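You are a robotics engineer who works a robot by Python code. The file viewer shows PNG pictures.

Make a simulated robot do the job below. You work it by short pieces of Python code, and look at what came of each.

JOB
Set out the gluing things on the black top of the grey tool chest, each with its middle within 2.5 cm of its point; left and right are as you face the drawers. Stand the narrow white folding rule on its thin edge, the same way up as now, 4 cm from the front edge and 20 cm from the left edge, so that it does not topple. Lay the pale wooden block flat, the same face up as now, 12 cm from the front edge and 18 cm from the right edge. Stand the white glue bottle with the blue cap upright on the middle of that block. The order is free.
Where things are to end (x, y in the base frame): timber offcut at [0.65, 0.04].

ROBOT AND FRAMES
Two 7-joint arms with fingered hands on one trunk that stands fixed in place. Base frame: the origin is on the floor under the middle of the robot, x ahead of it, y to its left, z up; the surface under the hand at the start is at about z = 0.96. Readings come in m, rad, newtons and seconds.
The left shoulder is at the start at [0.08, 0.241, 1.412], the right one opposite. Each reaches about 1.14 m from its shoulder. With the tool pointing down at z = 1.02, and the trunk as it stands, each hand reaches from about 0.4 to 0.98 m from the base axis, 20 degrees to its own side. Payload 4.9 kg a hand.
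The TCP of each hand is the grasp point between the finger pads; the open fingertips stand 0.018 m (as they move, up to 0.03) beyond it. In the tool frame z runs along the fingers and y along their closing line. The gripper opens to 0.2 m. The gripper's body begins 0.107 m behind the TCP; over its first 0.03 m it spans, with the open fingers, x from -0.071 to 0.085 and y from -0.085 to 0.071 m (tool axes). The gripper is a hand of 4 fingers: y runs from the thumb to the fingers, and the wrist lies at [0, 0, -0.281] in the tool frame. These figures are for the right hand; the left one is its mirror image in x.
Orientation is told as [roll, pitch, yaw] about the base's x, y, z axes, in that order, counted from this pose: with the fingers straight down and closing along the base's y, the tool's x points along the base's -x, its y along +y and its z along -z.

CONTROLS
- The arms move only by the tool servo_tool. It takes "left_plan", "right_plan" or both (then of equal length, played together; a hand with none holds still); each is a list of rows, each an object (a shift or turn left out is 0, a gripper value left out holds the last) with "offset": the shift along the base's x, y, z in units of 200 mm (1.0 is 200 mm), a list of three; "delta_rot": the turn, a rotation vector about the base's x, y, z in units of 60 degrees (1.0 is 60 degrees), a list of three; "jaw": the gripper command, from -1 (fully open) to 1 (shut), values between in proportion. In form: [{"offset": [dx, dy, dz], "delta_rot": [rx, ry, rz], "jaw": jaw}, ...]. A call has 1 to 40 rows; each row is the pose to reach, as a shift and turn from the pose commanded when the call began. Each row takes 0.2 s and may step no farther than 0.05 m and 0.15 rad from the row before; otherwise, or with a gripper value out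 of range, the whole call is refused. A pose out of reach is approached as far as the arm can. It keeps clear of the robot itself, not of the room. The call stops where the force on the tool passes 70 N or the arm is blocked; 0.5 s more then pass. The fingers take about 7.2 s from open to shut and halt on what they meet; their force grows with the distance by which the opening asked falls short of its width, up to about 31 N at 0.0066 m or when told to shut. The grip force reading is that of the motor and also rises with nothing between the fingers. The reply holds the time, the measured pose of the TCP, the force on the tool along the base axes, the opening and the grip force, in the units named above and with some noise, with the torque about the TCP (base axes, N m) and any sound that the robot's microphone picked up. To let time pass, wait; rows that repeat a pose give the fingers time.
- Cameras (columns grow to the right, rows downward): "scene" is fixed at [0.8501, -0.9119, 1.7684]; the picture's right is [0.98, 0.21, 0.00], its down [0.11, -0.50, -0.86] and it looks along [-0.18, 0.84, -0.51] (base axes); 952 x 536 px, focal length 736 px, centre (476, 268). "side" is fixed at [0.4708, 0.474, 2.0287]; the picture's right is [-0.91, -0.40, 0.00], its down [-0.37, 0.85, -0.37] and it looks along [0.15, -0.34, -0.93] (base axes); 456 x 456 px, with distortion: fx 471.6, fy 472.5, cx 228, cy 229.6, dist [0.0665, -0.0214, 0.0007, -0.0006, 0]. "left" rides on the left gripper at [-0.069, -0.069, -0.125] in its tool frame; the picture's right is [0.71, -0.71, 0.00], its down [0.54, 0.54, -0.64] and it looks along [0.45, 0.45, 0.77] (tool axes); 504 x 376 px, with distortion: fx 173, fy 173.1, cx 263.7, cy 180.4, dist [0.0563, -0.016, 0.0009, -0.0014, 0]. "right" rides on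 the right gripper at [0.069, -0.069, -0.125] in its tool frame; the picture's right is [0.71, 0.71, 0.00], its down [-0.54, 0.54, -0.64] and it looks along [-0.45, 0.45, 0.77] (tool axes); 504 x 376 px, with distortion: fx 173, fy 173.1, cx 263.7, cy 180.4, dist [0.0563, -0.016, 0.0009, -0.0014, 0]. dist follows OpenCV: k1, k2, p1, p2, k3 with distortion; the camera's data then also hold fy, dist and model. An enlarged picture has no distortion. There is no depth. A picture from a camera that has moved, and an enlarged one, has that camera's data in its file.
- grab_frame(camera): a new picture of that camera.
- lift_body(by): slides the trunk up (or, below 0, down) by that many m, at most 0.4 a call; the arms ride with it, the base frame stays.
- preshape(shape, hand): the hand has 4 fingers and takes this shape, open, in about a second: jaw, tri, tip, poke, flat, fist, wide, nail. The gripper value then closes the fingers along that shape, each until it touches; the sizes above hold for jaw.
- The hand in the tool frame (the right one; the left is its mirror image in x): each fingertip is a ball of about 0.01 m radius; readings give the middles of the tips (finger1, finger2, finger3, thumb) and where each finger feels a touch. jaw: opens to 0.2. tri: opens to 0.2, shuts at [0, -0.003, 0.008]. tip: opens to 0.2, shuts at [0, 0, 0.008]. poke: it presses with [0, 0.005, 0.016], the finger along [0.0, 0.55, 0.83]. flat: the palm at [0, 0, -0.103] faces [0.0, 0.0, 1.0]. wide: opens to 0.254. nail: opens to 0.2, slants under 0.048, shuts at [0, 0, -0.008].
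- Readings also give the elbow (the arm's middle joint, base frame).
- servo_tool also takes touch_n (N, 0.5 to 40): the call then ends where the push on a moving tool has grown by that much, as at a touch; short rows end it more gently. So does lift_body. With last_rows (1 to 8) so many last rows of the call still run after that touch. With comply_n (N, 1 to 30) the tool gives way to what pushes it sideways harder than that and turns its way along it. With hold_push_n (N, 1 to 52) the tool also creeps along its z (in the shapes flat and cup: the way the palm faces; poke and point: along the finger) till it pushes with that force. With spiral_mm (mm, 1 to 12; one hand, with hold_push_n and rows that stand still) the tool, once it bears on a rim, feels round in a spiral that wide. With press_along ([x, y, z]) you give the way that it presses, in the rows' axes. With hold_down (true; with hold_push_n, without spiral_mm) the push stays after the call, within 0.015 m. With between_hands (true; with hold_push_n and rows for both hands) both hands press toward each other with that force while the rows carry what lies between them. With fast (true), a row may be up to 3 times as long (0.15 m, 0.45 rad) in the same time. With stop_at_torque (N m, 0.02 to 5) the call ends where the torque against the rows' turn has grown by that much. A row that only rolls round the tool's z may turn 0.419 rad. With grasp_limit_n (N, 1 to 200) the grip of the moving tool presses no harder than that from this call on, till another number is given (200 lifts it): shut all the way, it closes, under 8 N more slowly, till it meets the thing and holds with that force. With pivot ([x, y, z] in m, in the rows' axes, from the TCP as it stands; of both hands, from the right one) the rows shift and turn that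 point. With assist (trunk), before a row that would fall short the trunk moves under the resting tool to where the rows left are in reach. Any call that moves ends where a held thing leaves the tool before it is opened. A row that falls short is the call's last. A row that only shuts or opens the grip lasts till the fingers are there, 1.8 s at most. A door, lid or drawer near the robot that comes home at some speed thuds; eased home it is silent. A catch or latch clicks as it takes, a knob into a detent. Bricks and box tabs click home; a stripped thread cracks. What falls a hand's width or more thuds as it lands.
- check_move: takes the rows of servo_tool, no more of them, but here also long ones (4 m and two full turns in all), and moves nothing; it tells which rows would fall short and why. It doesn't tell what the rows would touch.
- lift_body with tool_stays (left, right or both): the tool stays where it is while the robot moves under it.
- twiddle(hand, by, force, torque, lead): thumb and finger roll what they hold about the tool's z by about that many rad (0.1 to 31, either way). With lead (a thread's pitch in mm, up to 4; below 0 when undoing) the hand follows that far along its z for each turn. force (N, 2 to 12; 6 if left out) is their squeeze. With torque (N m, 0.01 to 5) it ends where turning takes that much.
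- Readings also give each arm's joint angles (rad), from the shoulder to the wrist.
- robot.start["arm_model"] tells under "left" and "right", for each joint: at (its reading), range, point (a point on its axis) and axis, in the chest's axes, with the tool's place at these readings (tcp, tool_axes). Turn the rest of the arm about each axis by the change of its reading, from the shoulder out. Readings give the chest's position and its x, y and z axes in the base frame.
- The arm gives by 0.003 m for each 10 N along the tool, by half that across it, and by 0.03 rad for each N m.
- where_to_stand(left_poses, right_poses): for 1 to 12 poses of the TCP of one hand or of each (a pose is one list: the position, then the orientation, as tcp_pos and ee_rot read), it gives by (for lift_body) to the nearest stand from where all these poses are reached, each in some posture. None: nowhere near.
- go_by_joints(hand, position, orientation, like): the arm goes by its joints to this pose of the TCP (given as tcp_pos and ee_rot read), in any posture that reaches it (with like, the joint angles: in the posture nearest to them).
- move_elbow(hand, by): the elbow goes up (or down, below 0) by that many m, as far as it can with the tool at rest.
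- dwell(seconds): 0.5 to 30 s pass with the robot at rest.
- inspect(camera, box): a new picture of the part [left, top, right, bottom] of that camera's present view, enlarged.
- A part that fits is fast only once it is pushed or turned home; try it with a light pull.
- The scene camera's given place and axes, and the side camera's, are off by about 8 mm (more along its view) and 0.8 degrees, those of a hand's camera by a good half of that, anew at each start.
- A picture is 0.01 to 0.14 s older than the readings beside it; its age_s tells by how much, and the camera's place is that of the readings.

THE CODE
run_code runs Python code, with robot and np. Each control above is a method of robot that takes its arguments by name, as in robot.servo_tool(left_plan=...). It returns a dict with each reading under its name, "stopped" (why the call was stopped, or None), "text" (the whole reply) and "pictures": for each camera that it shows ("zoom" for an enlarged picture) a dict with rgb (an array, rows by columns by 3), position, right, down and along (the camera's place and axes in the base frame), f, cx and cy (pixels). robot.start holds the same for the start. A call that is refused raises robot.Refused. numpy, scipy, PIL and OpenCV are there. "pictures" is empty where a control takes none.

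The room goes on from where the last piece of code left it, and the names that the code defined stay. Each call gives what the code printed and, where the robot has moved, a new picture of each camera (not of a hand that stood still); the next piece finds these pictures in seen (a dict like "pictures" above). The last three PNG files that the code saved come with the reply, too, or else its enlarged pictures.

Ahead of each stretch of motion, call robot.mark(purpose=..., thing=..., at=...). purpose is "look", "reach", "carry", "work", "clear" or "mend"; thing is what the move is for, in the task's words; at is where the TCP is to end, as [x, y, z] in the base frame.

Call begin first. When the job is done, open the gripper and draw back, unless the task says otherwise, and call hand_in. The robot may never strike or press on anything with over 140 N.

Request:
begin()

```text
The code runs in /workdir/runs/start0.
time: 0.0
left_tcp_pos: [0.6461, 0.4937, 1.3134]
left_ee_rot: [0.0, 0.002, 0.0]
left_ft_force: [-0.6, 0.6, 0.5]
left_torque: [0.01, -0.01, 0.02]
left_finger_gap: 0.1998
left_grasp_force: 0.1
left_shape: jaw
left_fingertips: [[-0.1105, -0.0001, 0.0086], [-0.0007, 0.1102, 0.0079], [0.1093, -0.0008, 0.0075], [-0.0003, -0.1099, 0.0081]]
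left_joint angles: [1.25, 1.901, -1.477, 1.663, -1.237, 1.63, -1.131]
left_elbow: [0.2506, 0.629, 1.5622]
right_tcp_pos: [0.5844, -0.0626, 1.2871]
right_ee_rot: [-0.001, -0.001, -0.002]
right_ft_force: [0.2, -0.2, -1.1]
right_torque: [0.0, -0.02, 0.0]
right_finger_gap: 0.2001
right_grasp_force: 0.0
right_shape: jaw
right_fingertips: [[0.1095, -0.0007, 0.0078], [-0.0002, 0.109, 0.0074], [-0.1087, 0.0008, 0.0081], [0.0, -0.1099, 0.0081]]
right_joint angles: [-1.299, 1.829, 1.398, 1.953, 1.271, 1.63, 0.885]
right_elbow: [0.2363, 0.1626, 1.533]
trunk travel left (down, up): [-0.43, 0.41]
chest position: [0.0061, 0.0036, 1.4127]
chest axes: [[1.0, 0.0, -0.0039], [0.0, 1.0, -0.0032], [0.0039, 0.0032, 1.0]]
at 0 s; pictures: scene, right, left, side
```

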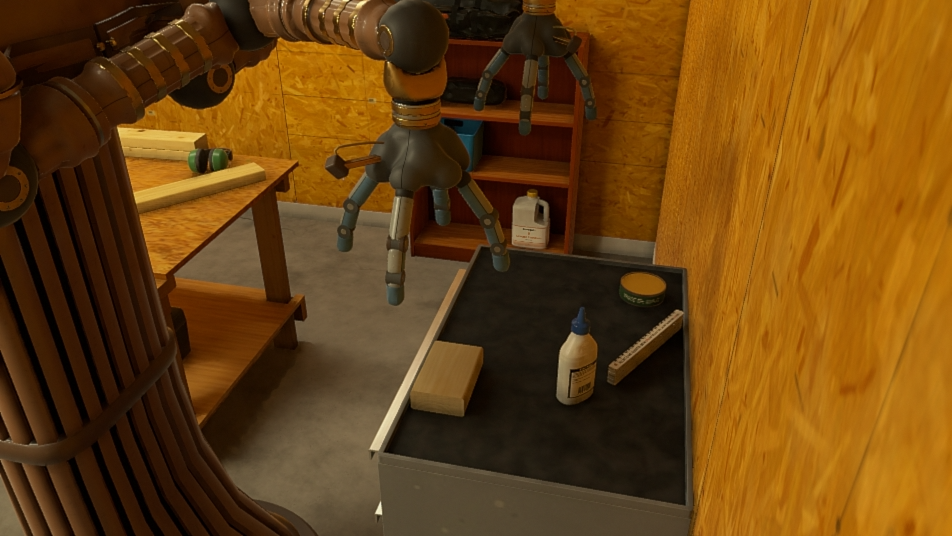

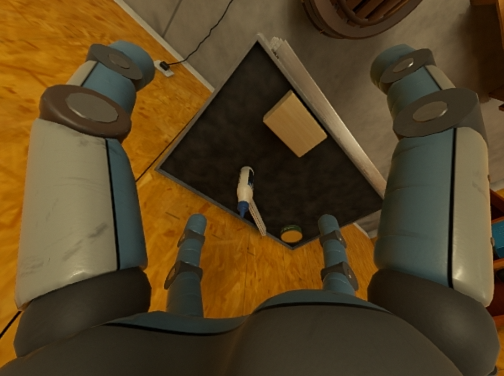

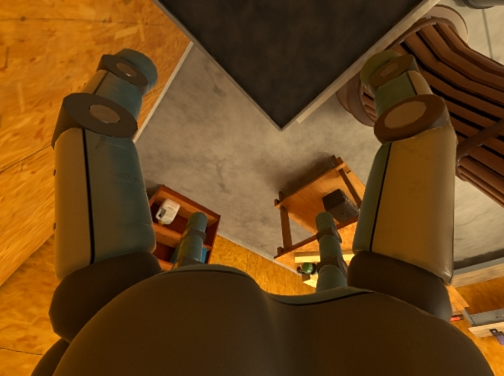

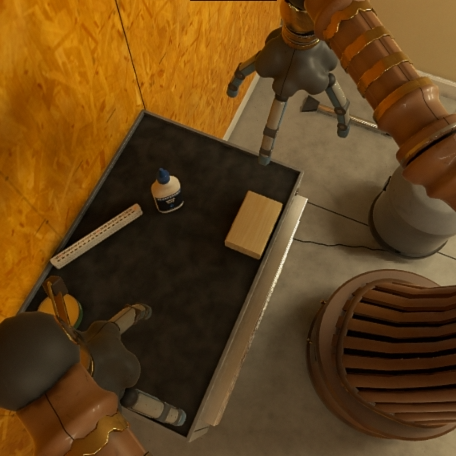

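```python
import numpy as np, cv2, json
from PIL import Image
S=robot.start
print(S.keys())
for k,p in S['pictures'].items():
    print(k,{a:(b if a!='rgb' else b.shape) for a,b in p.items()})
print(S['arm_model'])
z1=robot.inspect(camera='scene',box=[360,230,710,520])
print(z1['text'])
print({a:(b if a!='rgb' else b.shape) for a,b in z1['pictures']['zoom'].items()})
```

```text
dict_keys(['stopped', 'text', 'time', 'left_tcp_pos', 'left_ee_rot', 'left_ft_force', 'left_torque', 'left_finger_gap', 'left_grasp_force', 'left_shape', 'left_fingertips', 'left_joint angles', 'left_elbow', 'right_tcp_pos', 'right_ee_rot', 'right_ft_force', 'right_torque', 'right_finger_gap', 'right_grasp_force', 'right_shape', 'right_fingertips', 'right_joint angles', 'right_elbow', 'trunk travel left (down, up)', 'chest position', 'chest axes', 'pictures', 'arm_model'])
scene {'position': array([ 0.8501, -0.9119,  1.7684]), 'right': array([0.9771, 0.213 , 0.    ]), 'down': array([ 0.1088, -0.4991, -0.8597]), 'along': array([-0.1831,  0.84  , -0.5108]), 'f': 736.3, 'cx': 476.0, 'cy': 268.0, 'age_s': 0.129, 'rgb': (536, 952, 3)}
right {'position': array([ 0.5161, -0.1321,  1.4118]), 'right': array([-7.071e-01,  7.071e-01,  7.000e-04]), 'down': array([0.5427, 0.542 , 0.6417]), 'along': array([ 0.4533,  0.4542, -0.767 ]), 'f': 173.0, 'cx': 263.7, 'cy': 180.4, 'fy': 173.1, 'dist': array([ 0.0563, -0.016 ,  0.0009, -0.0014,  0.    ]), 'model': 'radial', 'age_s': 0.026, 'rgb': (376, 504, 3)}
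left {'position': array([0.7169, 0.4249, 1.4386]), 'right': array([-0.7066, -0.7076,  0.0015]), 'down': array([-0.5412,  0.5418,  0.643 ]), 'along': array([-0.4559,  0.4536, -0.7659]), 'f': 173.0, 'cx': 263.7, 'cy': 180.4, 'fy': 173.1, 'dist': array([ 0.0563, -0.016 ,  0.0009, -0.0014,  0.    ]), 'model': 'radial', 'age_s': 0.031, 'rgb': (376, 504, 3)}
side {'position': array([0.4708, 0.474 , 2.0287]), 'right': array([-0.9149, -0.4037,  0.    ]), 'down': array([-0.3746,  0.8489, -0.3729]), 'along': array([ 0.1506, -0.3412, -0.9279]), 'f': 471.6, 'cx': 228.0, 'cy': 229.6, 'fy': 472.5, 'dist': array([ 0.0665, -0.0214,  0.0007, -0.0006,  0.    ]), 'model': 'radial', 'age_s': 0.064, 'rgb': (456, 456, 3)}
{'left': {'at': [1.24983, 1.90014, -1.47602, 1.66312, -1.23726, 1.62944, -1.13115], 'range': [[-1.8675, 1.8675], [-1.15192, 2.16421], [-2.56563, 2.56563], [0.03491, 2.56563], [-2.86234, 2.86234], [-2.00713, 2.00713], [-3.00197, 3.00197]], 'point': [[0.0741, 0.236, 0.1115], [0.0746, 0.2364, 0.0012], [0.1144, 0.3567, 0.0451], [0.2462, 0.6233, 0.1515], [0.3813, 0.6028, 0.1734], [0.6349, 0.4836, 0.1907], [0.6353, 0.4841, 0.1207]], 'axis': [[-0.0039, -0.0032, 1.0], [0.9489, -0.3155, 0.0026], [-0.2973, -0.8969, -0.3275], [0.1951, 0.2787, -0.9404], [-0.9033, 0.4247, -0.0615], [0.425, 0.9052, 0.0082], [-0.006, -0.0062, 1.0]], 'slides': [False, False, False, False, False, False, False], 'tcp': [0.6366, 0.4854, -0.09], 'tool_axes': [[-1.0, -0.0006, -0.006], [-0.0007, 1.0, 0.0062], [0.006, 0.0062, -1.0]]}, 'right': {'at': [-1.298, 1.82876, 1.39749, 1.95267, 1.27043, 1.62944, 0.88506], 'range': [[-1.8675, 1.8675], [-1.15192, 2.16421], [-2.56563, 2.56563], [0.03491, 2.56563], [-2.86234, 2.86234], [-2.00713, 2.00713], [-3.00197, 3.00197]], 'point': [[0.0741, -0.2459, 0.11], [0.0746, -0.2455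, -0.0003], [0.1094, -0.1207, 0.0344], [0.2294, 0.1578, 0.1225], [0.3558, 0.1052, 0.1431], [0.5725, -0.0725, 0.1601], [0.573, -0.0721, 0.0901]], 'axis': [[0.0039, 0.0032, -1.0], [0.963, -0.2695, 0.0028], [0.2596, 0.9303, 0.259], [0.2375, 0.1985, -0.9509], [0.7719, -0.6328, 0.0607], [0.6336, 0.7736, 0.0085], [0.0069, 0.0053, -1.0]], 'slides': [False, False, False, False, False, False, False], 'tcp': [0.5744, -0.071, -0.1206], 'tool_axes': [[-1.0, 0.0004, -0.0069], [0.0003, 1.0, 0.0053], [0.0069, 0.0053, -1.0]]}}
1.85 times; it has an f, cx and cy of its own
{'position': array([ 0.8501, -0.9119,  1.7684]), 'right': array([0.9771, 0.213 , 0.    ]), 'down': array([ 0.1088, -0.4991, -0.8597]), 'along': array([-0.1831,  0.84  , -0.5108]), 'f': 1360.9, 'cx': 367.0, 'cy': 70.2, 'age_s': 0.129, 'rgb': (536, 952, 3)}
at 0 s; pictures: 002_zoom.png
```

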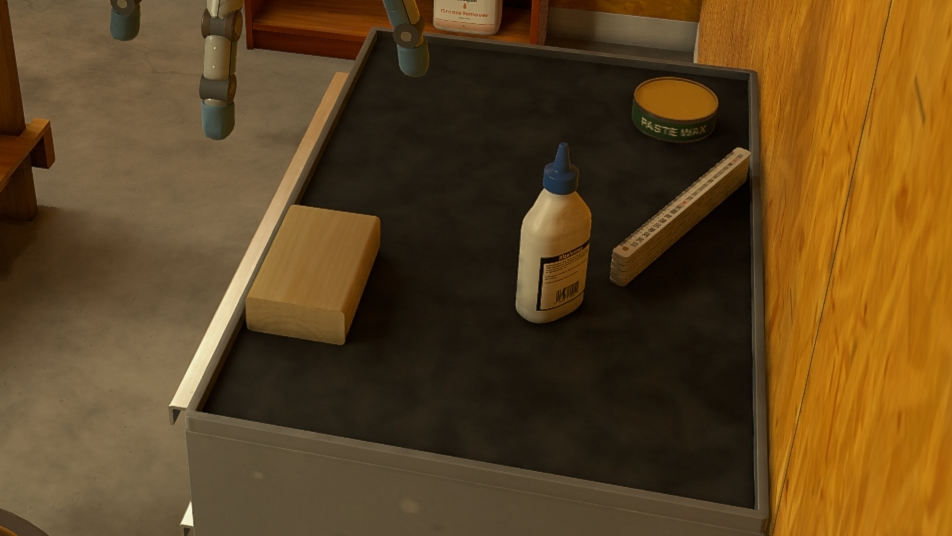

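```python
def zoom(cam,box,name=None,scale=1):
    r=robot.inspect(camera=cam,box=box); p=r['pictures']['zoom']
    print(cam,box,r['text'],{a:(np.round(b,4) if a not in('rgb','model') else '') for a,b in p.items()},p['rgb'].shape)
    if name:
        im=Image.fromarray(p['rgb'])
        if scale!=1: im=im.resize((im.width*scale,im.height*scale),Image.LANCZOS)
        im.save(name+'.png')
    return p
def ray(p,u,v):
    if 'dist' in p:
        K=np.array([[p['f'],0,p['cx']],[0,p['fy'],p['cy']],[0,0,1]])
        x,y=cv2.undistortPoints(np.array([[[u,v]]],float),K,np.array(p['dist']))[0,0]
    else:
        x=(u-p['cx'])/p['f']; y=(v-p['cy'])/p.get('fy',p['f'])
    d=p['along']+x*p['right']+y*p['down']
    return np.array(p['position']),d/np.linalg.norm(d)
def onz(p,u,v,z):
    o,d=ray(p,u,v); return o+d*(z-o[2])/d[2]
def tri(obs):
    A=np.zeros((3,3));b=np.zeros(3);R=[ray(*o) for o in obs]
    for o,d in R:
        M=np.eye(3)-np.outer(d,d);A+=M;b+=M@o
    X=np.linalg.solve(A,b)
    return X,[np.linalg.norm(np.cross(X-o,d)) for o,d in R]
def proj(p,X):
    X=np.atleast_2d(X)-p['position']
    x=X@p['right']/(X@p['along']);y=X@p['down']/(X@p['along'])
    if 'dist' in p:
        k1,k2,p1,p2,k3=p['dist'];r2=x*x+y*y;s=1+k1*r2+k2*r2**2+k3*r2**3
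        x,y=x*s+2*p1*x*y+p2*(r2+2*x*x),y*s+p1*(r2+2*y*y)+2*p2*x*y
    return np.c_[x*p['f']+p['cx'],y*p.get('fy',p['f'])+p['cy']]
Z1=z1['pictures']['zoom']
sA=zoom('side',[30,90,320,300],'sA',2)
rA=zoom('right',[140,20,400,260],'rA',2)
lA=zoom('left',[160,0,420,190],'lA',2)
```

```text
side [30, 90, 320, 300] 1.59 times; it has an f, cx and cy of its own {'position': array([0.4708, 0.474 , 2.0287]), 'right': array([-0.9149, -0.4037,  0.    ]), 'down': array([-0.3746,  0.8489, -0.3729]), 'along': array([ 0.1506, -0.3412, -0.9279]), 'f': np.float64(748.1), 'cx': np.float64(310.3), 'cy': np.float64(282.2), 'age_s': np.float64(0.064), 'rgb': ''} (456, 456, 3)
right [140, 20, 400, 260] 1.61 times; it has an f, cx and cy of its own {'position': array([ 0.5161, -0.1321,  1.4118]), 'right': array([-7.071e-01,  7.071e-01,  7.000e-04]), 'down': array([0.5427, 0.542 , 0.6417]), 'along': array([ 0.4533,  0.4542, -0.767 ]), 'f': np.float64(278.4), 'cx': np.float64(241.8), 'cy': np.float64(249.8), 'age_s': np.float64(0.026), 'rgb': ''} (376, 504, 3)
left [160, 0, 420, 190] 1.99 times; it has an f, cx and cy of its own {'position': array([0.7169, 0.4249, 1.4386]), 'right': array([-0.7066, -0.7076,  0.0015]), 'down': array([-0.5412,  0.5418,  0.643 ]), 'along': array([-0.4559,  0.4536, -0.7659]), 'f': np.float64(344.1), 'cx': np.float64(202.1), 'cy': np.float64(351.4), 'age_s': np.float64(0.031), 'rgb': ''} (376, 504, 3)
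at 0 s; pictures: sA.png, rA.png, lA.png
```

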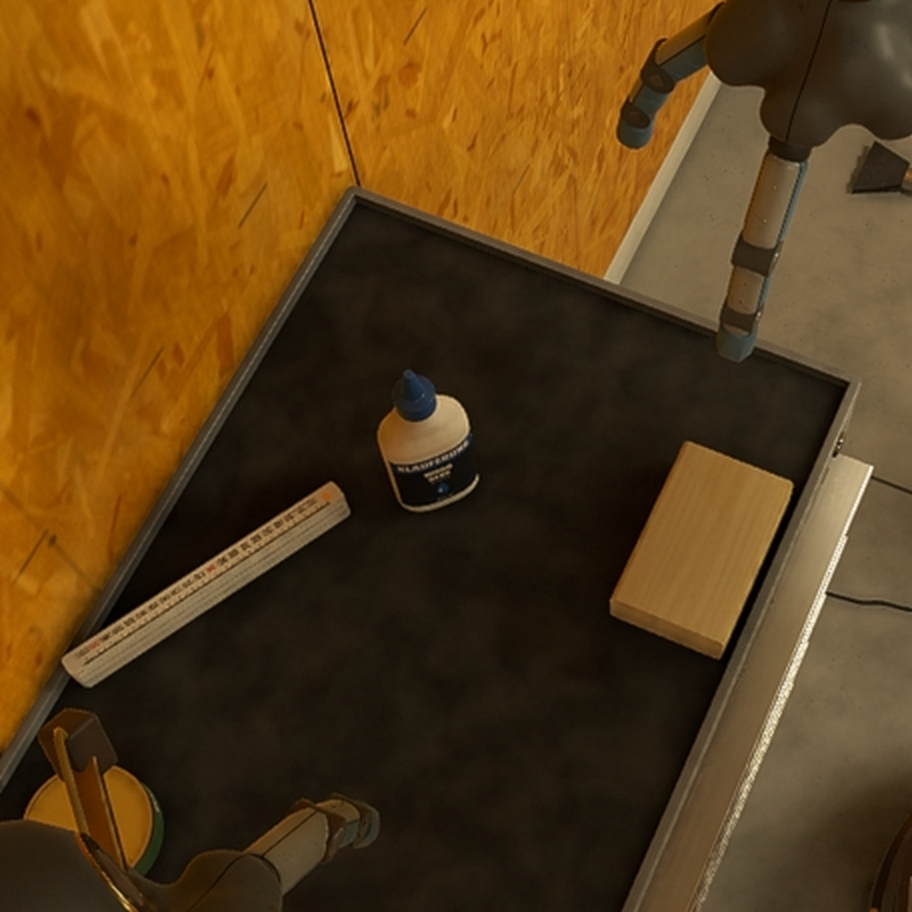

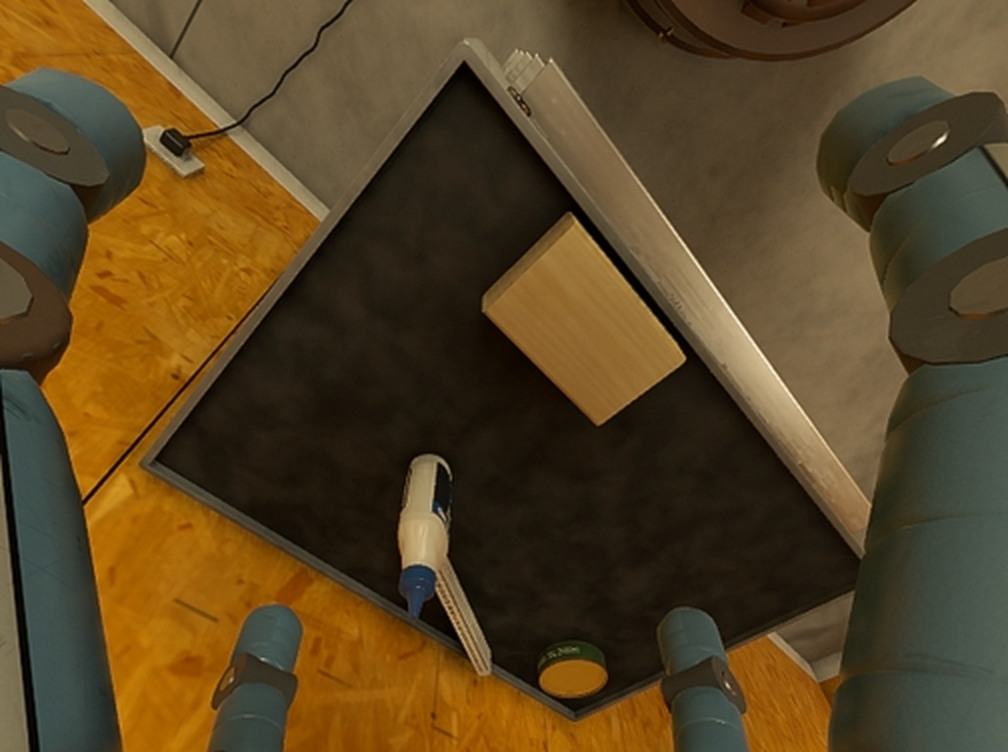

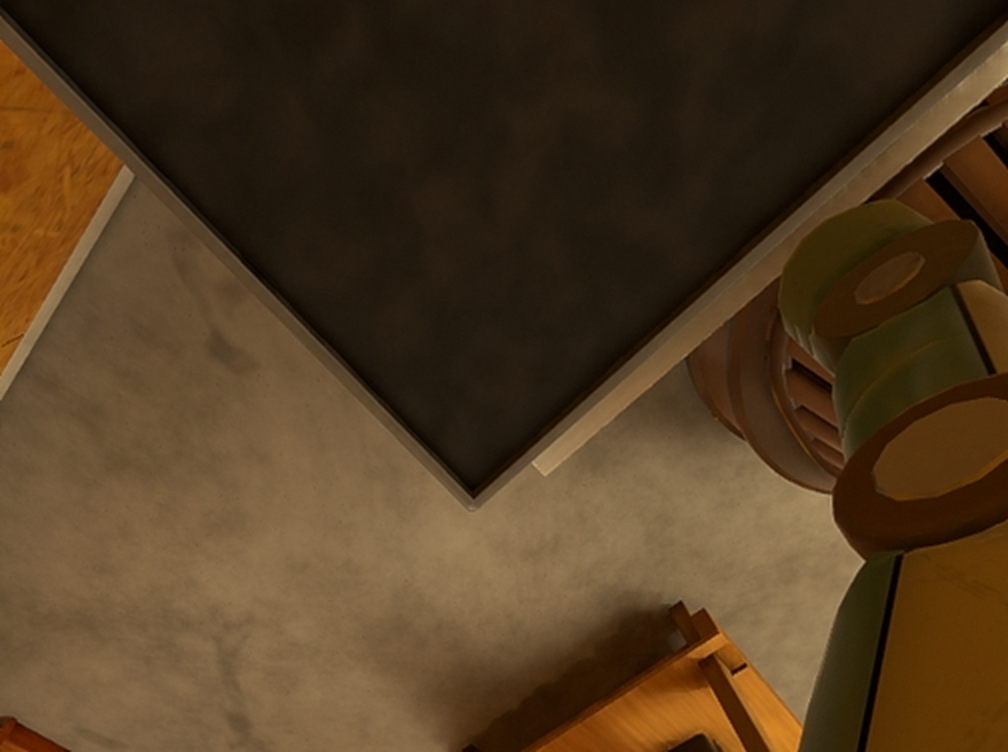

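```python
cB=zoom('scene',[360,325,520,475],'cB')
cG=zoom('scene',[540,295,700,410],'cG')
cF=zoom('scene',[440,220,700,320],'cF')
```

```text
scene [360, 325, 520, 475] 3.57 times; it has an f, cx and cy of its own {'position': array([ 0.8501, -0.9119,  1.7684]), 'right': array([0.9771, 0.213 , 0.    ]), 'down': array([ 0.1088, -0.4991, -0.8597]), 'along': array([-0.1831,  0.84  , -0.5108]), 'f': np.float64(2631.1), 'cx': np.float64(604.6), 'cy': np.float64(-203.7), 'age_s': np.float64(0.129), 'rgb': ''} (536, 952, 3)
scene [540, 295, 700, 410] 4.66 times; it has an f, cx and cy of its own {'position': array([ 0.8501, -0.9119,  1.7684]), 'right': array([0.9771, 0.213 , 0.    ]), 'down': array([ 0.1088, -0.4991, -0.8597]), 'along': array([-0.1831,  0.84  , -0.5108]), 'f': np.float64(3431.9), 'cx': np.float64(-195.2), 'cy': np.float64(-125.8), 'age_s': np.float64(0.129), 'rgb': ''} (536, 952, 3)
scene [440, 220, 700, 320] 3.66 times; it has an f, cx and cy of its own {'position': array([ 0.8501, -0.9119,  1.7684]), 'right': array([0.9771, 0.213 , 0.    ]), 'down': array([ 0.1088, -0.4991, -0.8597]), 'along': array([-0.1831,  0.84  , -0.5108]), 'f': np.float64(2696.1), 'cx': np.float64(131.8), 'cy': np.float64(260.7), 'age_s': np.float64(0.129), 'rgb': ''} (536, 952, 3)
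at 0 s; pictures: cB.png, cG.png, cF.png
```

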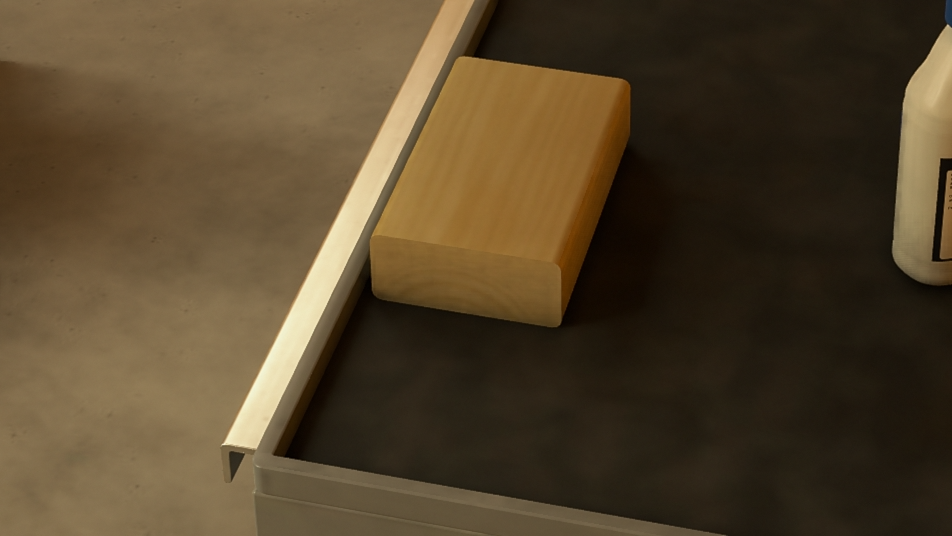

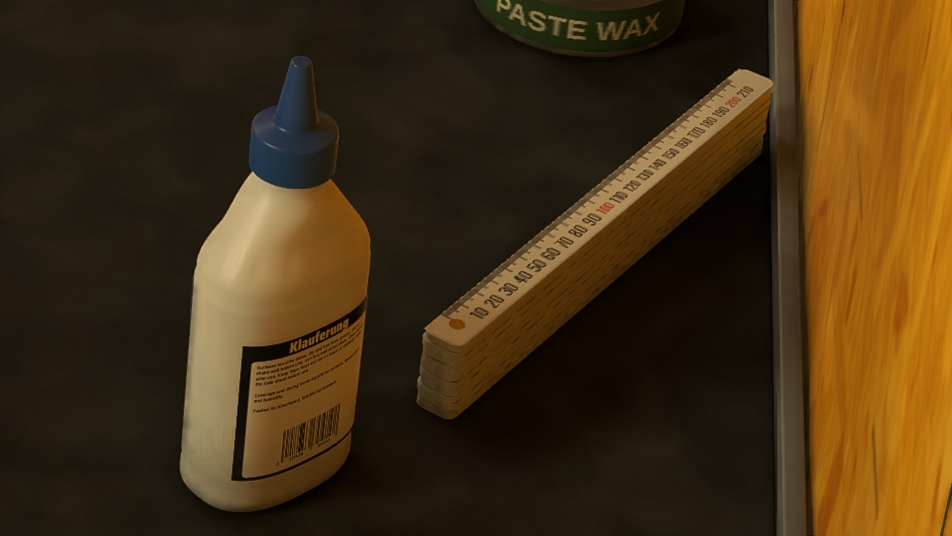

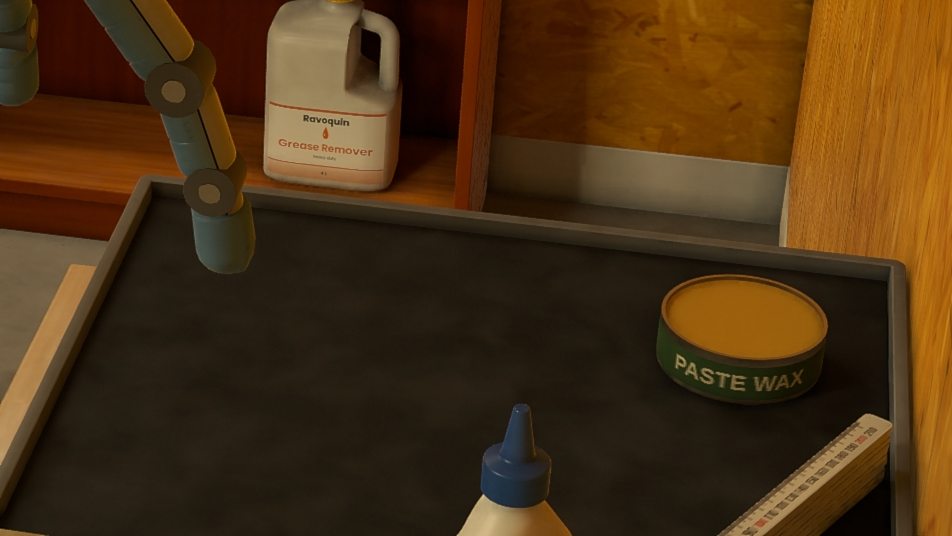

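```python
sR=zoom('side',[42,150,192,280],'sR',2)
sB=zoom('side',[205,145,325,265],'sB',2)
sC=zoom('side',[110,290,250,456],'sC',2)
```

```text
side [42, 150, 192, 280] 3.08 times; it has an f, cx and cy of its own {'position': array([0.4708, 0.474 , 2.0287]), 'right': array([-0.9149, -0.4037,  0.    ]), 'down': array([-0.3746,  0.8489, -0.3729]), 'along': array([ 0.1506, -0.3412, -0.9279]), 'f': np.float64(1451.6), 'cx': np.float64(566.4), 'cy': np.float64(272.6), 'age_s': np.float64(0.064), 'rgb': ''} (456, 456, 3)
side [205, 145, 325, 265] 3.81 times; it has an f, cx and cy of its own {'position': array([0.4708, 0.474 , 2.0287]), 'right': array([-0.9149, -0.4037,  0.    ]), 'down': array([-0.3746,  0.8489, -0.3729]), 'along': array([ 0.1506, -0.3412, -0.9279]), 'f': np.float64(1796.1), 'cx': np.float64(87.5), 'cy': np.float64(321.3), 'age_s': np.float64(0.064), 'rgb': ''} (456, 456, 3)
side [110, 290, 250, 456] 2.80 times; it has an f, cx and cy of its own {'position': array([0.4708, 0.474 , 2.0287]), 'right': array([-0.9149, -0.4037,  0.    ]), 'down': array([-0.3746,  0.8489, -0.3729]), 'along': array([ 0.1506, -0.3412, -0.9279]), 'f': np.float64(1321.6), 'cx': np.float64(361.6), 'cy': np.float64(-168.0), 'age_s': np.float64(0.064), 'rgb': ''} (456, 456, 3)
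at 0 s; pictures: sR.png, sB.png, sC.png
```

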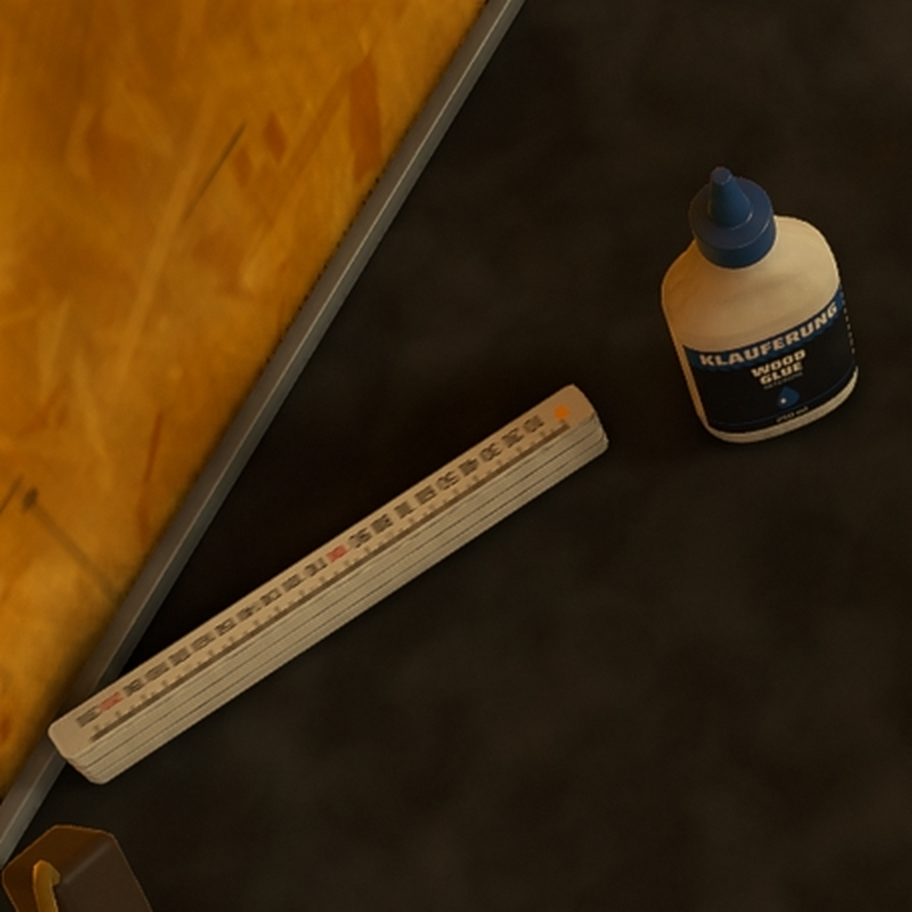

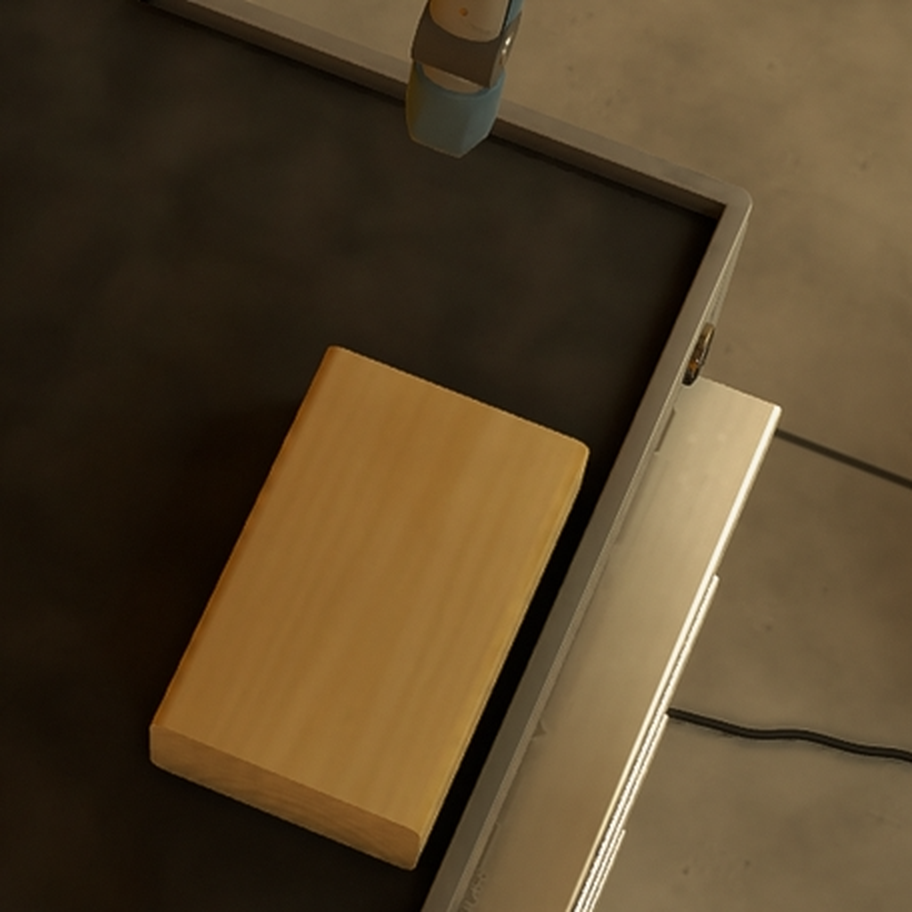

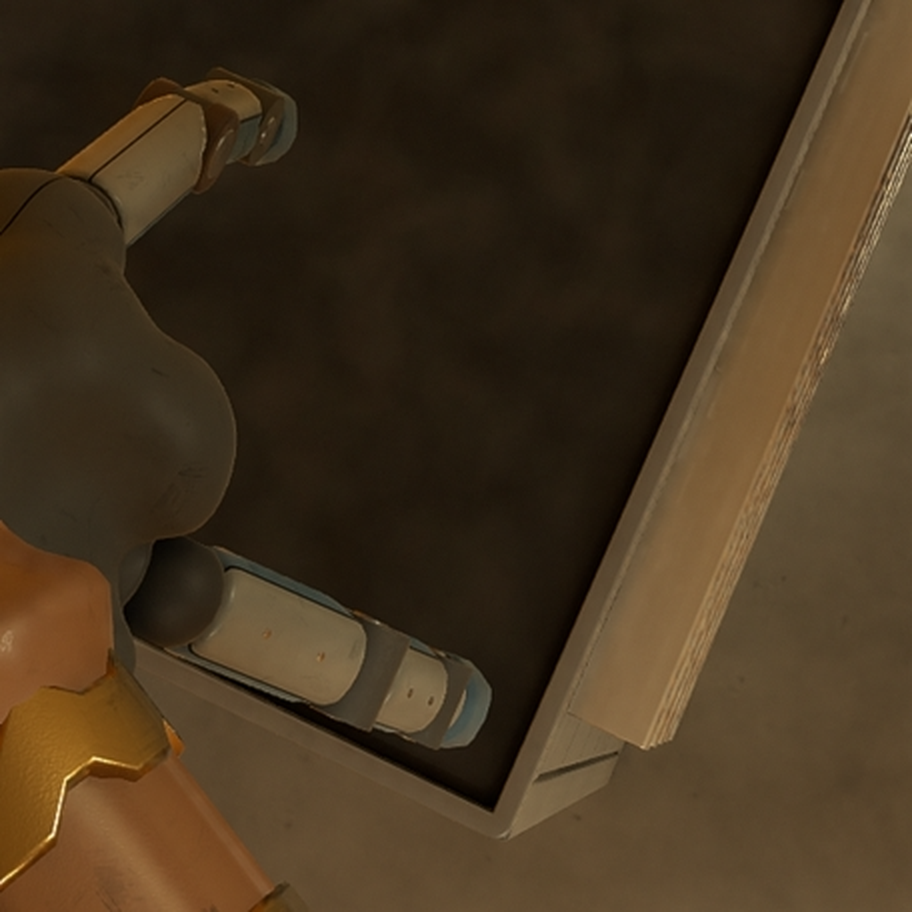

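```python
rR=zoom('right',[200,160,320,255],'rR',2)
rB=zoom('right',[220,25,370,165],'rB',2)
cK=zoom('scene',[610,450,770,536],'cK')
```

```text
right [200, 160, 320, 255] 4.00 times; it has an f, cx and cy of its own {'position': array([ 0.5161, -0.1321,  1.4118]), 'right': array([-7.071e-01,  7.071e-01,  7.000e-04]), 'down': array([0.5427, 0.542 , 0.6417]), 'along': array([ 0.4533,  0.4542, -0.767 ]), 'f': np.float64(691.6), 'cx': np.float64(266.2), 'cy': np.float64(81.3), 'age_s': np.float64(0.026), 'rgb': ''} (376, 504, 3)
right [220, 25, 370, 165] 2.78 times; it has an f, cx and cy of its own {'position': array([ 0.5161, -0.1321,  1.4118]), 'right': array([-7.071e-01,  7.071e-01,  7.000e-04]), 'down': array([0.5427, 0.542 , 0.6417]), 'along': array([ 0.4533,  0.4542, -0.767 ]), 'f': np.float64(481.0), 'cx': np.float64(166.9), 'cy': np.float64(418.6), 'age_s': np.float64(0.026), 'rgb': ''} (376, 504, 3)
scene [610, 450, 770, 536] 5.95 times; it has an f, cx and cy of its own {'position': array([ 0.8501, -0.9119,  1.7684]), 'right': array([0.9771, 0.213 , 0.    ]), 'down': array([ 0.1088, -0.4991, -0.8597]), 'along': array([-0.1831,  0.84  , -0.5108]), 'f': np.float64(4381.1), 'cx': np.float64(-797.3), 'cy': np.float64(-1058.6), 'age_s': np.float64(0.129), 'rgb': ''} (536, 952, 3)
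at 0 s; pictures: rR.png, rB.png, cK.png
```

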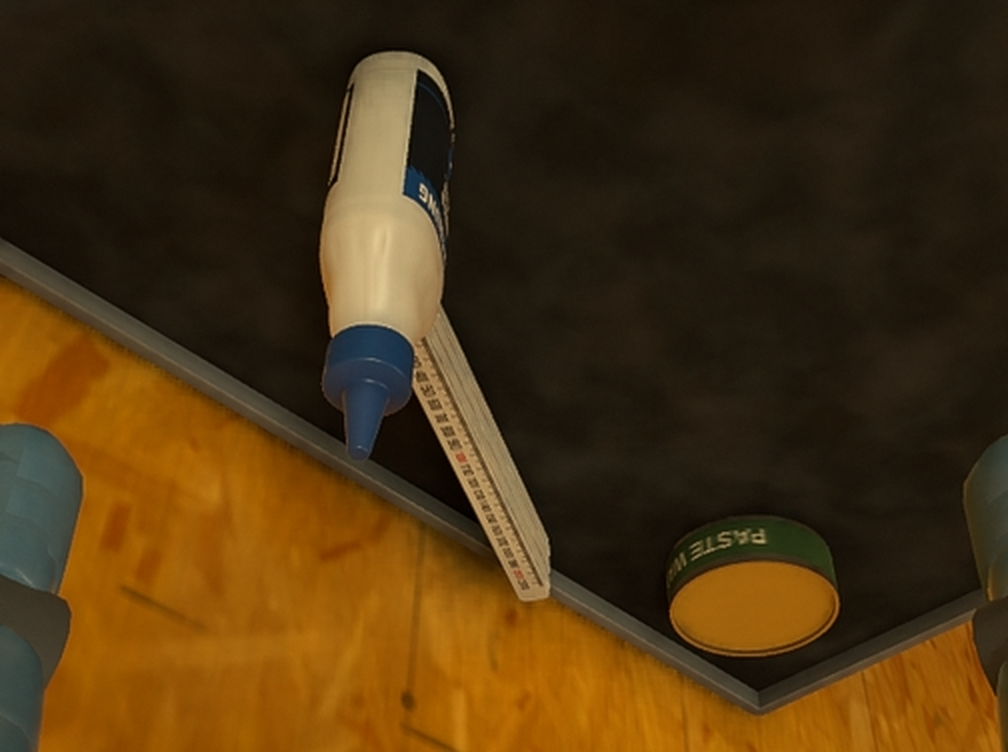

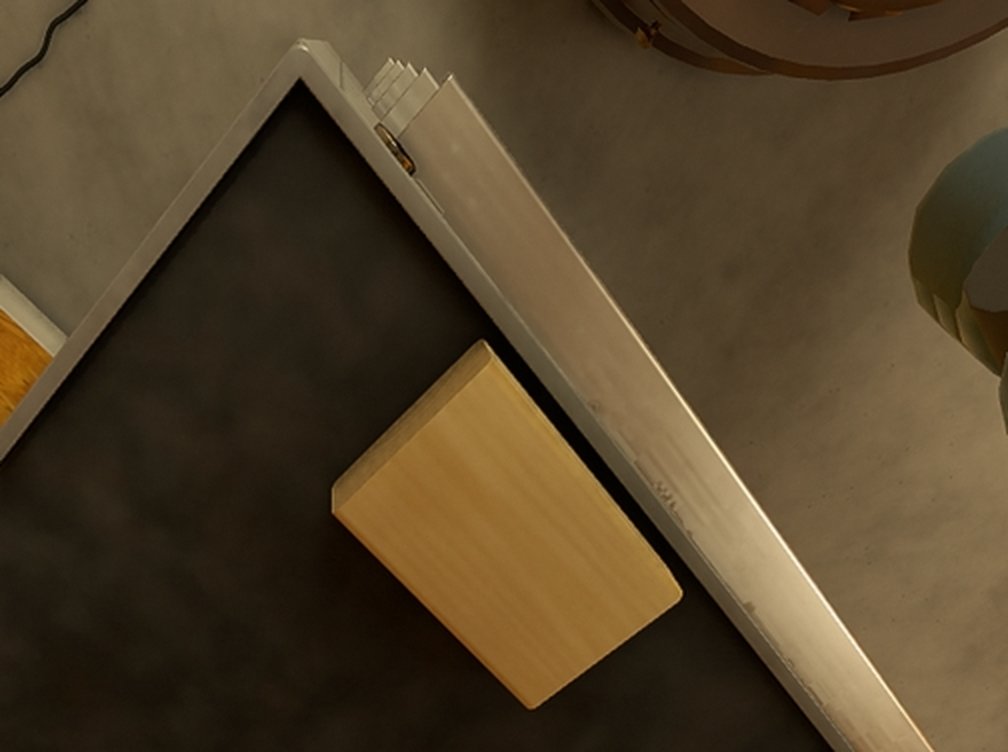

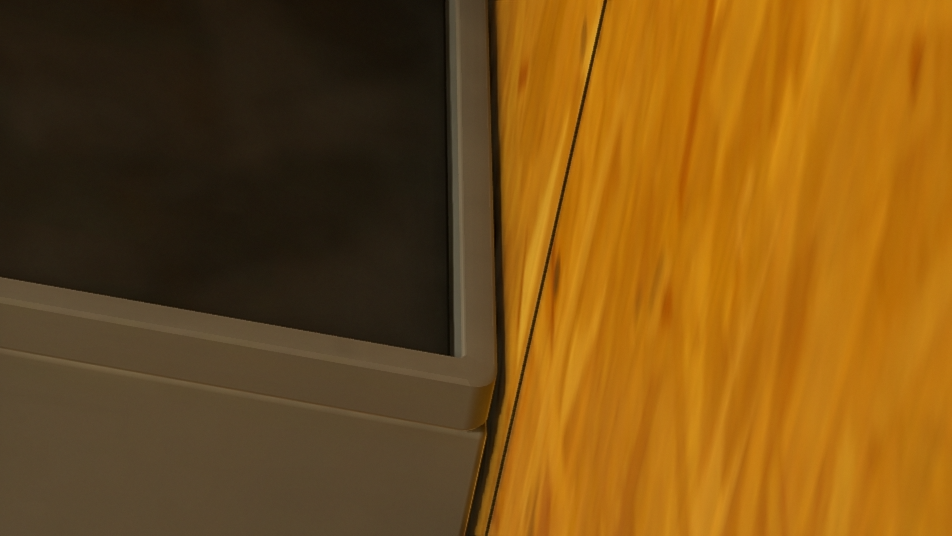

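```python
cH=zoom('scene',[310,130,530,315],'cH')
sH=zoom('side',[215,30,365,180],'sH',2)
cL=zoom('scene',[450,20,620,145],'cL')
from scipy.spatial.transform import Rotation as Rot
R0=np.diag([-1.,1,-1])
def Rtool(rpy): return Rot.from_euler('xyz',rpy).as_matrix()@R0
def tips(r,h): return np.array(r[h+'_tcp_pos'])+np.array(r[h+'_fingertips'])@Rtool(r[h+'_ee_rot']).T
from PIL import ImageDraw
def overlay(p,pts,name,scale=1,rad=None,lines=None):
    im=Image.fromarray(p['rgb']); im=im.resize((im.width*scale,im.height*scale),Image.LANCZOS); d=ImageDraw.Draw(im)
    for X in pts:
        u,v=(proj(p,X)[0])*scale
        r=3 if rad is None else rad*p['f']*scale/((X-p['position'])@p['along'])
        d.ellipse([u-r,v-r,u+r,v+r],outline='red')
    for L in (lines or []):
        d.line([tuple(q) for q in proj(p,np.array(L))*scale],fill='cyan')
    im.save(name+'.png')
overlay(cH,tips(S,'right'),'cH',1,0.01);overlay(sH,tips(S,'right'),'sH',2,0.01);overlay(cL,tips(S,'left'),'cL',1,0.01)
print(proj(cH,tips(S,'right')),proj(sH,tips(S,'right'))*2,proj(cL,tips(S,'left')),proj(sC,tips(S,'left'))*2)
```

```text
scene [310, 130, 530, 315] 2.90 times; it has an f, cx and cy of its own {'position': array([ 0.8501, -0.9119,  1.7684]), 'right': array([0.9771, 0.213 , 0.    ]), 'down': array([ 0.1088, -0.4991, -0.8597]), 'along': array([-0.1831,  0.84  , -0.5108]), 'f': np.float64(2133.3), 'cx': np.float64(638.2), 'cy': np.float64(399.8), 'age_s': np.float64(0.129), 'rgb': ''} (536, 952, 3)
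side [215, 30, 365, 180] 3.05 times; it has an f, cx and cy of its own {'position': array([0.4708, 0.474 , 2.0287]), 'right': array([-0.9149, -0.4037,  0.    ]), 'down': array([-0.3746,  0.8489, -0.3729]), 'along': array([ 0.1506, -0.3412, -0.9279]), 'f': np.float64(1440.7), 'cx': np.float64(39.6), 'cy': np.float64(604.3), 'age_s': np.float64(0.064), 'rgb': ''} (456, 456, 3)
scene [450, 20, 620, 145] 4.29 times; it has an f, cx and cy of its own {'position': array([ 0.8501, -0.9119,  1.7684]), 'right': array([0.9771, 0.213 , 0.    ]), 'down': array([ 0.1088, -0.4991, -0.8597]), 'along': array([-0.1831,  0.84  , -0.5108]), 'f': np.float64(3157.4), 'cx': np.float64(223.0), 'cy': np.float64(1063.4), 'age_s': np.float64(0.129), 'rgb': ''} (536, 952, 3)
[[253.96002277 309.03663244]
 [531.68482709 231.72947973]
 [697.57949769 355.50674612]
 [400.83677892 452.40921511]] [[777.3662218  625.39702807]
 [308.5363251  784.30636441]
 [120.28454948 390.90958244]
 [564.74861128 245.96033266]] [[680.75592476 374.74269079]
 [476.50965273 286.37195621]
 [208.1776479  339.57993557]
 [401.31528748 435.92381865]] [[-282.09295872  334.29108985]
 [-140.47545048  934.65827686]
 [ 456.5166676   686.72072687]
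 [ 272.44364749  126.30839546]]
at 0 s; pictures: cH.png, sH.png, cL.png
```

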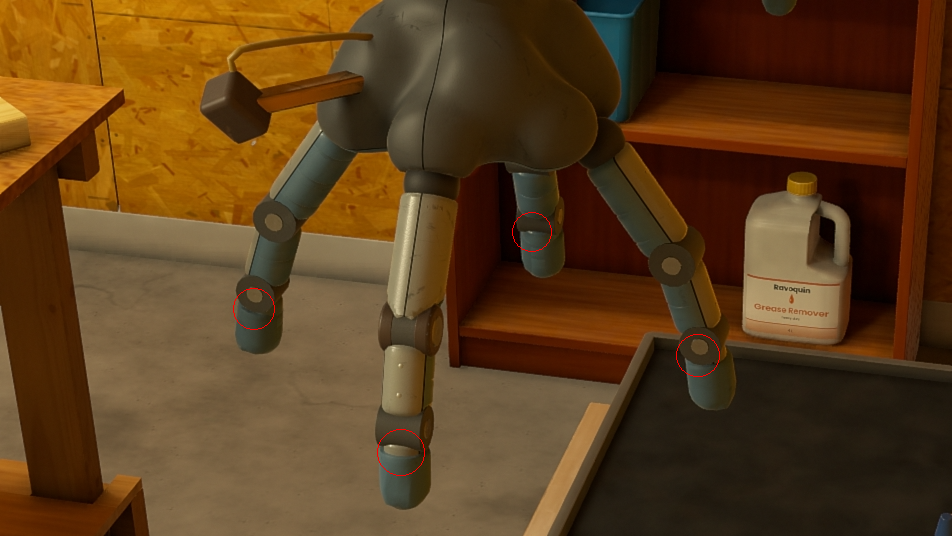

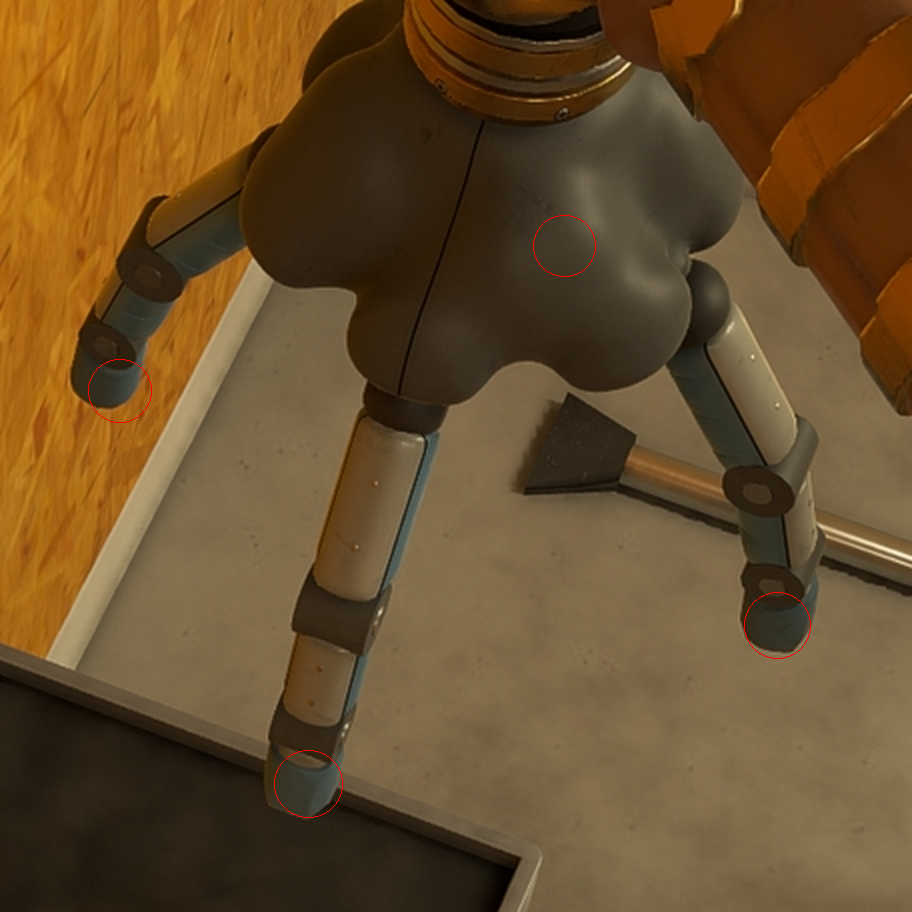

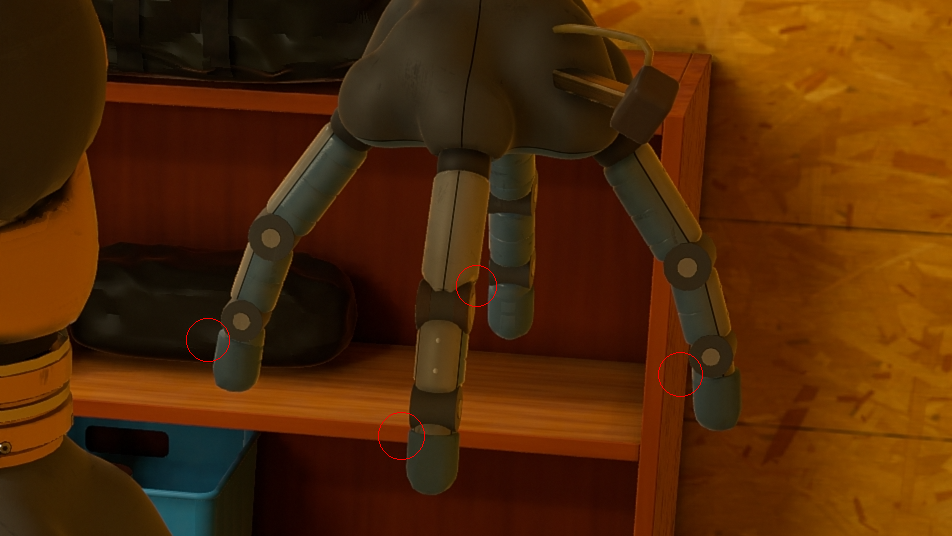

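```python
from scipy.optimize import least_squares
for n in 'Z1 cB cG cF cK cH cL'.split(): globals()[n]['cam']='scene'
for n in 'sA sR sB sC sH'.split(): globals()[n]['cam']='side'
for n in 'rA rR rB'.split(): globals()[n]['cam']='right'
lA['cam']='left'
H=lambda p,u,v,s=1.0:(p,u/2,v/2,s)
F=lambda p,u,v,s=1.5:(p,u,v,s)
OBS={
'FR':[F(cB,274,455),H(sB,727,204),H(rB,301,78)],
'BR':[F(cK,464,357,2),H(sA,356,195),H(rA,154,460)],
'FL':[F(cF,152,181),H(sC,496,810),H(lA,473,497)],
'BL':[F(cF,891,266),H(rR,760,708,1.5)],
'tip':[F(cG,301,60),H(sR,722,175),H(rR,358,454)],
'rivet':[F(cG,457,324),H(sR,562,412)],
'r100':[F(cG,606,208),H(sR,337,553),H(rR,461,457)],
'r200':[F(cG,733,102),H(sR,110,702),H(rR,518,574)],
'b1':[F(cB,372,234,2.5),H(sB,590,445,1.5),H(rB,493,354,1.5)],
'b2':[F(cB,561,263,2.5),H(sB,331,344,1.5),H(rB,333,513,1.5)],
'b3':[F(cB,630,80,2.5),H(sB,151,723,1.5),H(rB,531,712,1.5)],
'b4':[F(cB,458,55,2.5),H(sB,420,831,1.5),H(rB,684,596,1.5)],
'hR':[F(cB,222,445),H(sB,781,406),H(rB,451,74)],
'hL':[F(cF,71,265),H(sC,645,748),H(lA,546,475)],
}
tR=tips(S,'right');tL=tips(S,'left')
KNOWN=[(tR[0],F(cH,258,333,3)),(tR[1],F(cH,543,258,3)),(tR[2],F(cH,711,388,3)),(tR[3],F(cH,405,485,3)),
(tR[0],H(sH,776,620,2.5)),(tR[1],H(sH,302,785,2.5)),(tR[2],H(sH,105,377,2.5)),
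(tL[0],F(cL,716,408,3)),(tL[1],F(cL,511,319,3)),(tL[2],F(cL,237,370,3)),(tL[3],F(cL,432,471,3)),
(tL[2],H(sC,455,708,4)),(tL[3],H(sC,262,124,4))]
CAMS=['scene','side','right','left']
def corr(p,c=None):
    c=CORR[p['cam']] if c is None else c
    M=np.c_[p['right'],p['down'],p['along']]
    U,_,Vt=np.linalg.svd(M);M=U@Vt
    q=dict(p);q['position']=p['position']+M@c[:3]
    M2=M@Rot.from_rotvec(c[3:6]).as_matrix()
    q['right'],q['down'],q['along']=M2.T
    return q
def BA():
    global CORR,PT
    names=list(OBS)
    X0=[tri([o[:3] for o in OBS[n]])[0] for n in names]
    def res(x,verbose=False):
        C={c:x[6*i:6*i+6] for i,c in enumerate(CAMS)};P=dict(zip(names,x[24:].reshape(-1,3)));r=[]
        for n in names:
            for p,u,v,s in OBS[n]:
                e=(proj(corr(p,C[p['cam']]),P[n])[0]-[u,v]);r+=list(e/s)
                if verbose and np.abs(e/s).max()>1.5: print(n,p['cam'],e)
        for X,(p,u,v,s) in KNOWN:
            e=(proj(corr(p,C[p['cam']]),X)[0]-[u,v]);r+=list(e/s)
            if verbose and np.abs(e/s).max()>1.5: print('known',X,p['cam'],e)
        for c in CAMS:
            k=1 if c in('scene','side') else .55
            r+=list(C[c]/(k*np.array([.006,.006,.012,.011,.011,.011])))
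        for grp in (['FR','BR','FL','BL'],['b1','b2','b3','b4'],['rivet','r100','r200'],['hR','hL']):
            z=np.array([P[g][2] for g in grp]);r+=list((z-z.mean())/0.0007)
        return np.array(r)
    sol=least_squares(res,np.r_[np.zeros(24),np.ravel(X0)],x_scale=0.01)
    res(sol.x,True);print('cost',2*sol.cost,len(sol.fun)-len(sol.x))
    cov=np.linalg.inv(sol.jac.T@sol.jac);sd=np.sqrt(np.diag(cov))[24:].reshape(-1,3)
    CORR={c:sol.x[6*i:6*i+6] for i,c in enumerate(CAMS)};PT=dict(zip(names,sol.x[24:].reshape(-1,3)))
    for c in CAMS: print(c,CORR[c].round(4))
    for n,s in zip(names,sd): print(n,PT[n].round(4),s.round(4))
np.set_printoptions(suppress=True,precision=4)
BA()
```

```text
BR right [-1.6846  2.337 ]
cost 41.94010708488319 77
scene [ 0.0033 -0.0086  0.0164  0.006  -0.0088 -0.0123]
side [ 0.0001 -0.0015  0.0105 -0.0016  0.0025  0.0029]
right [ 0.0018  0.0011  0.004   0.0052 -0.0032 -0.0104]
left [ 0.002  -0.0003 -0.0003  0.0005  0.003   0.0005]
FR [ 0.5352 -0.1322  0.9703] [0.0011 0.0013 0.0016]
BR [ 0.9782 -0.1317  0.9699] [0.0017 0.0017 0.0017]
FL [0.5359 0.5294 0.9703] [0.0013 0.002  0.0017]
BL [0.979  0.5318 0.9702] [0.0017 0.0034 0.0018]
tip [0.7981 0.0757 1.137 ] [0.0009 0.0011 0.0011]
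rivet [0.86   0.1309 0.9958] [0.0011 0.0014 0.0015]
r100 [0.9108 0.2171 0.9958] [0.0012 0.0015 0.0016]
r200 [0.9584 0.303  0.9958] [0.0013 0.0017 0.0016]
b1 [ 0.5427 -0.0192  0.9988] [0.0011 0.0013 0.0015]
b2 [ 0.6308 -0.0187  0.999 ] [0.0011 0.0013 0.0015]
b3 [0.6312 0.1215 0.9989] [0.0011 0.0013 0.0015]
b4 [0.5436 0.1209 0.999 ] [0.0011 0.0013 0.0015]
hR [ 0.4942 -0.0918  0.9282] [0.0012 0.0014 0.0019]
hL [0.4951 0.489  0.9282] [0.0013 0.002  0.002 ]
at 0 s; pictures: none, as the robot has not moved
```

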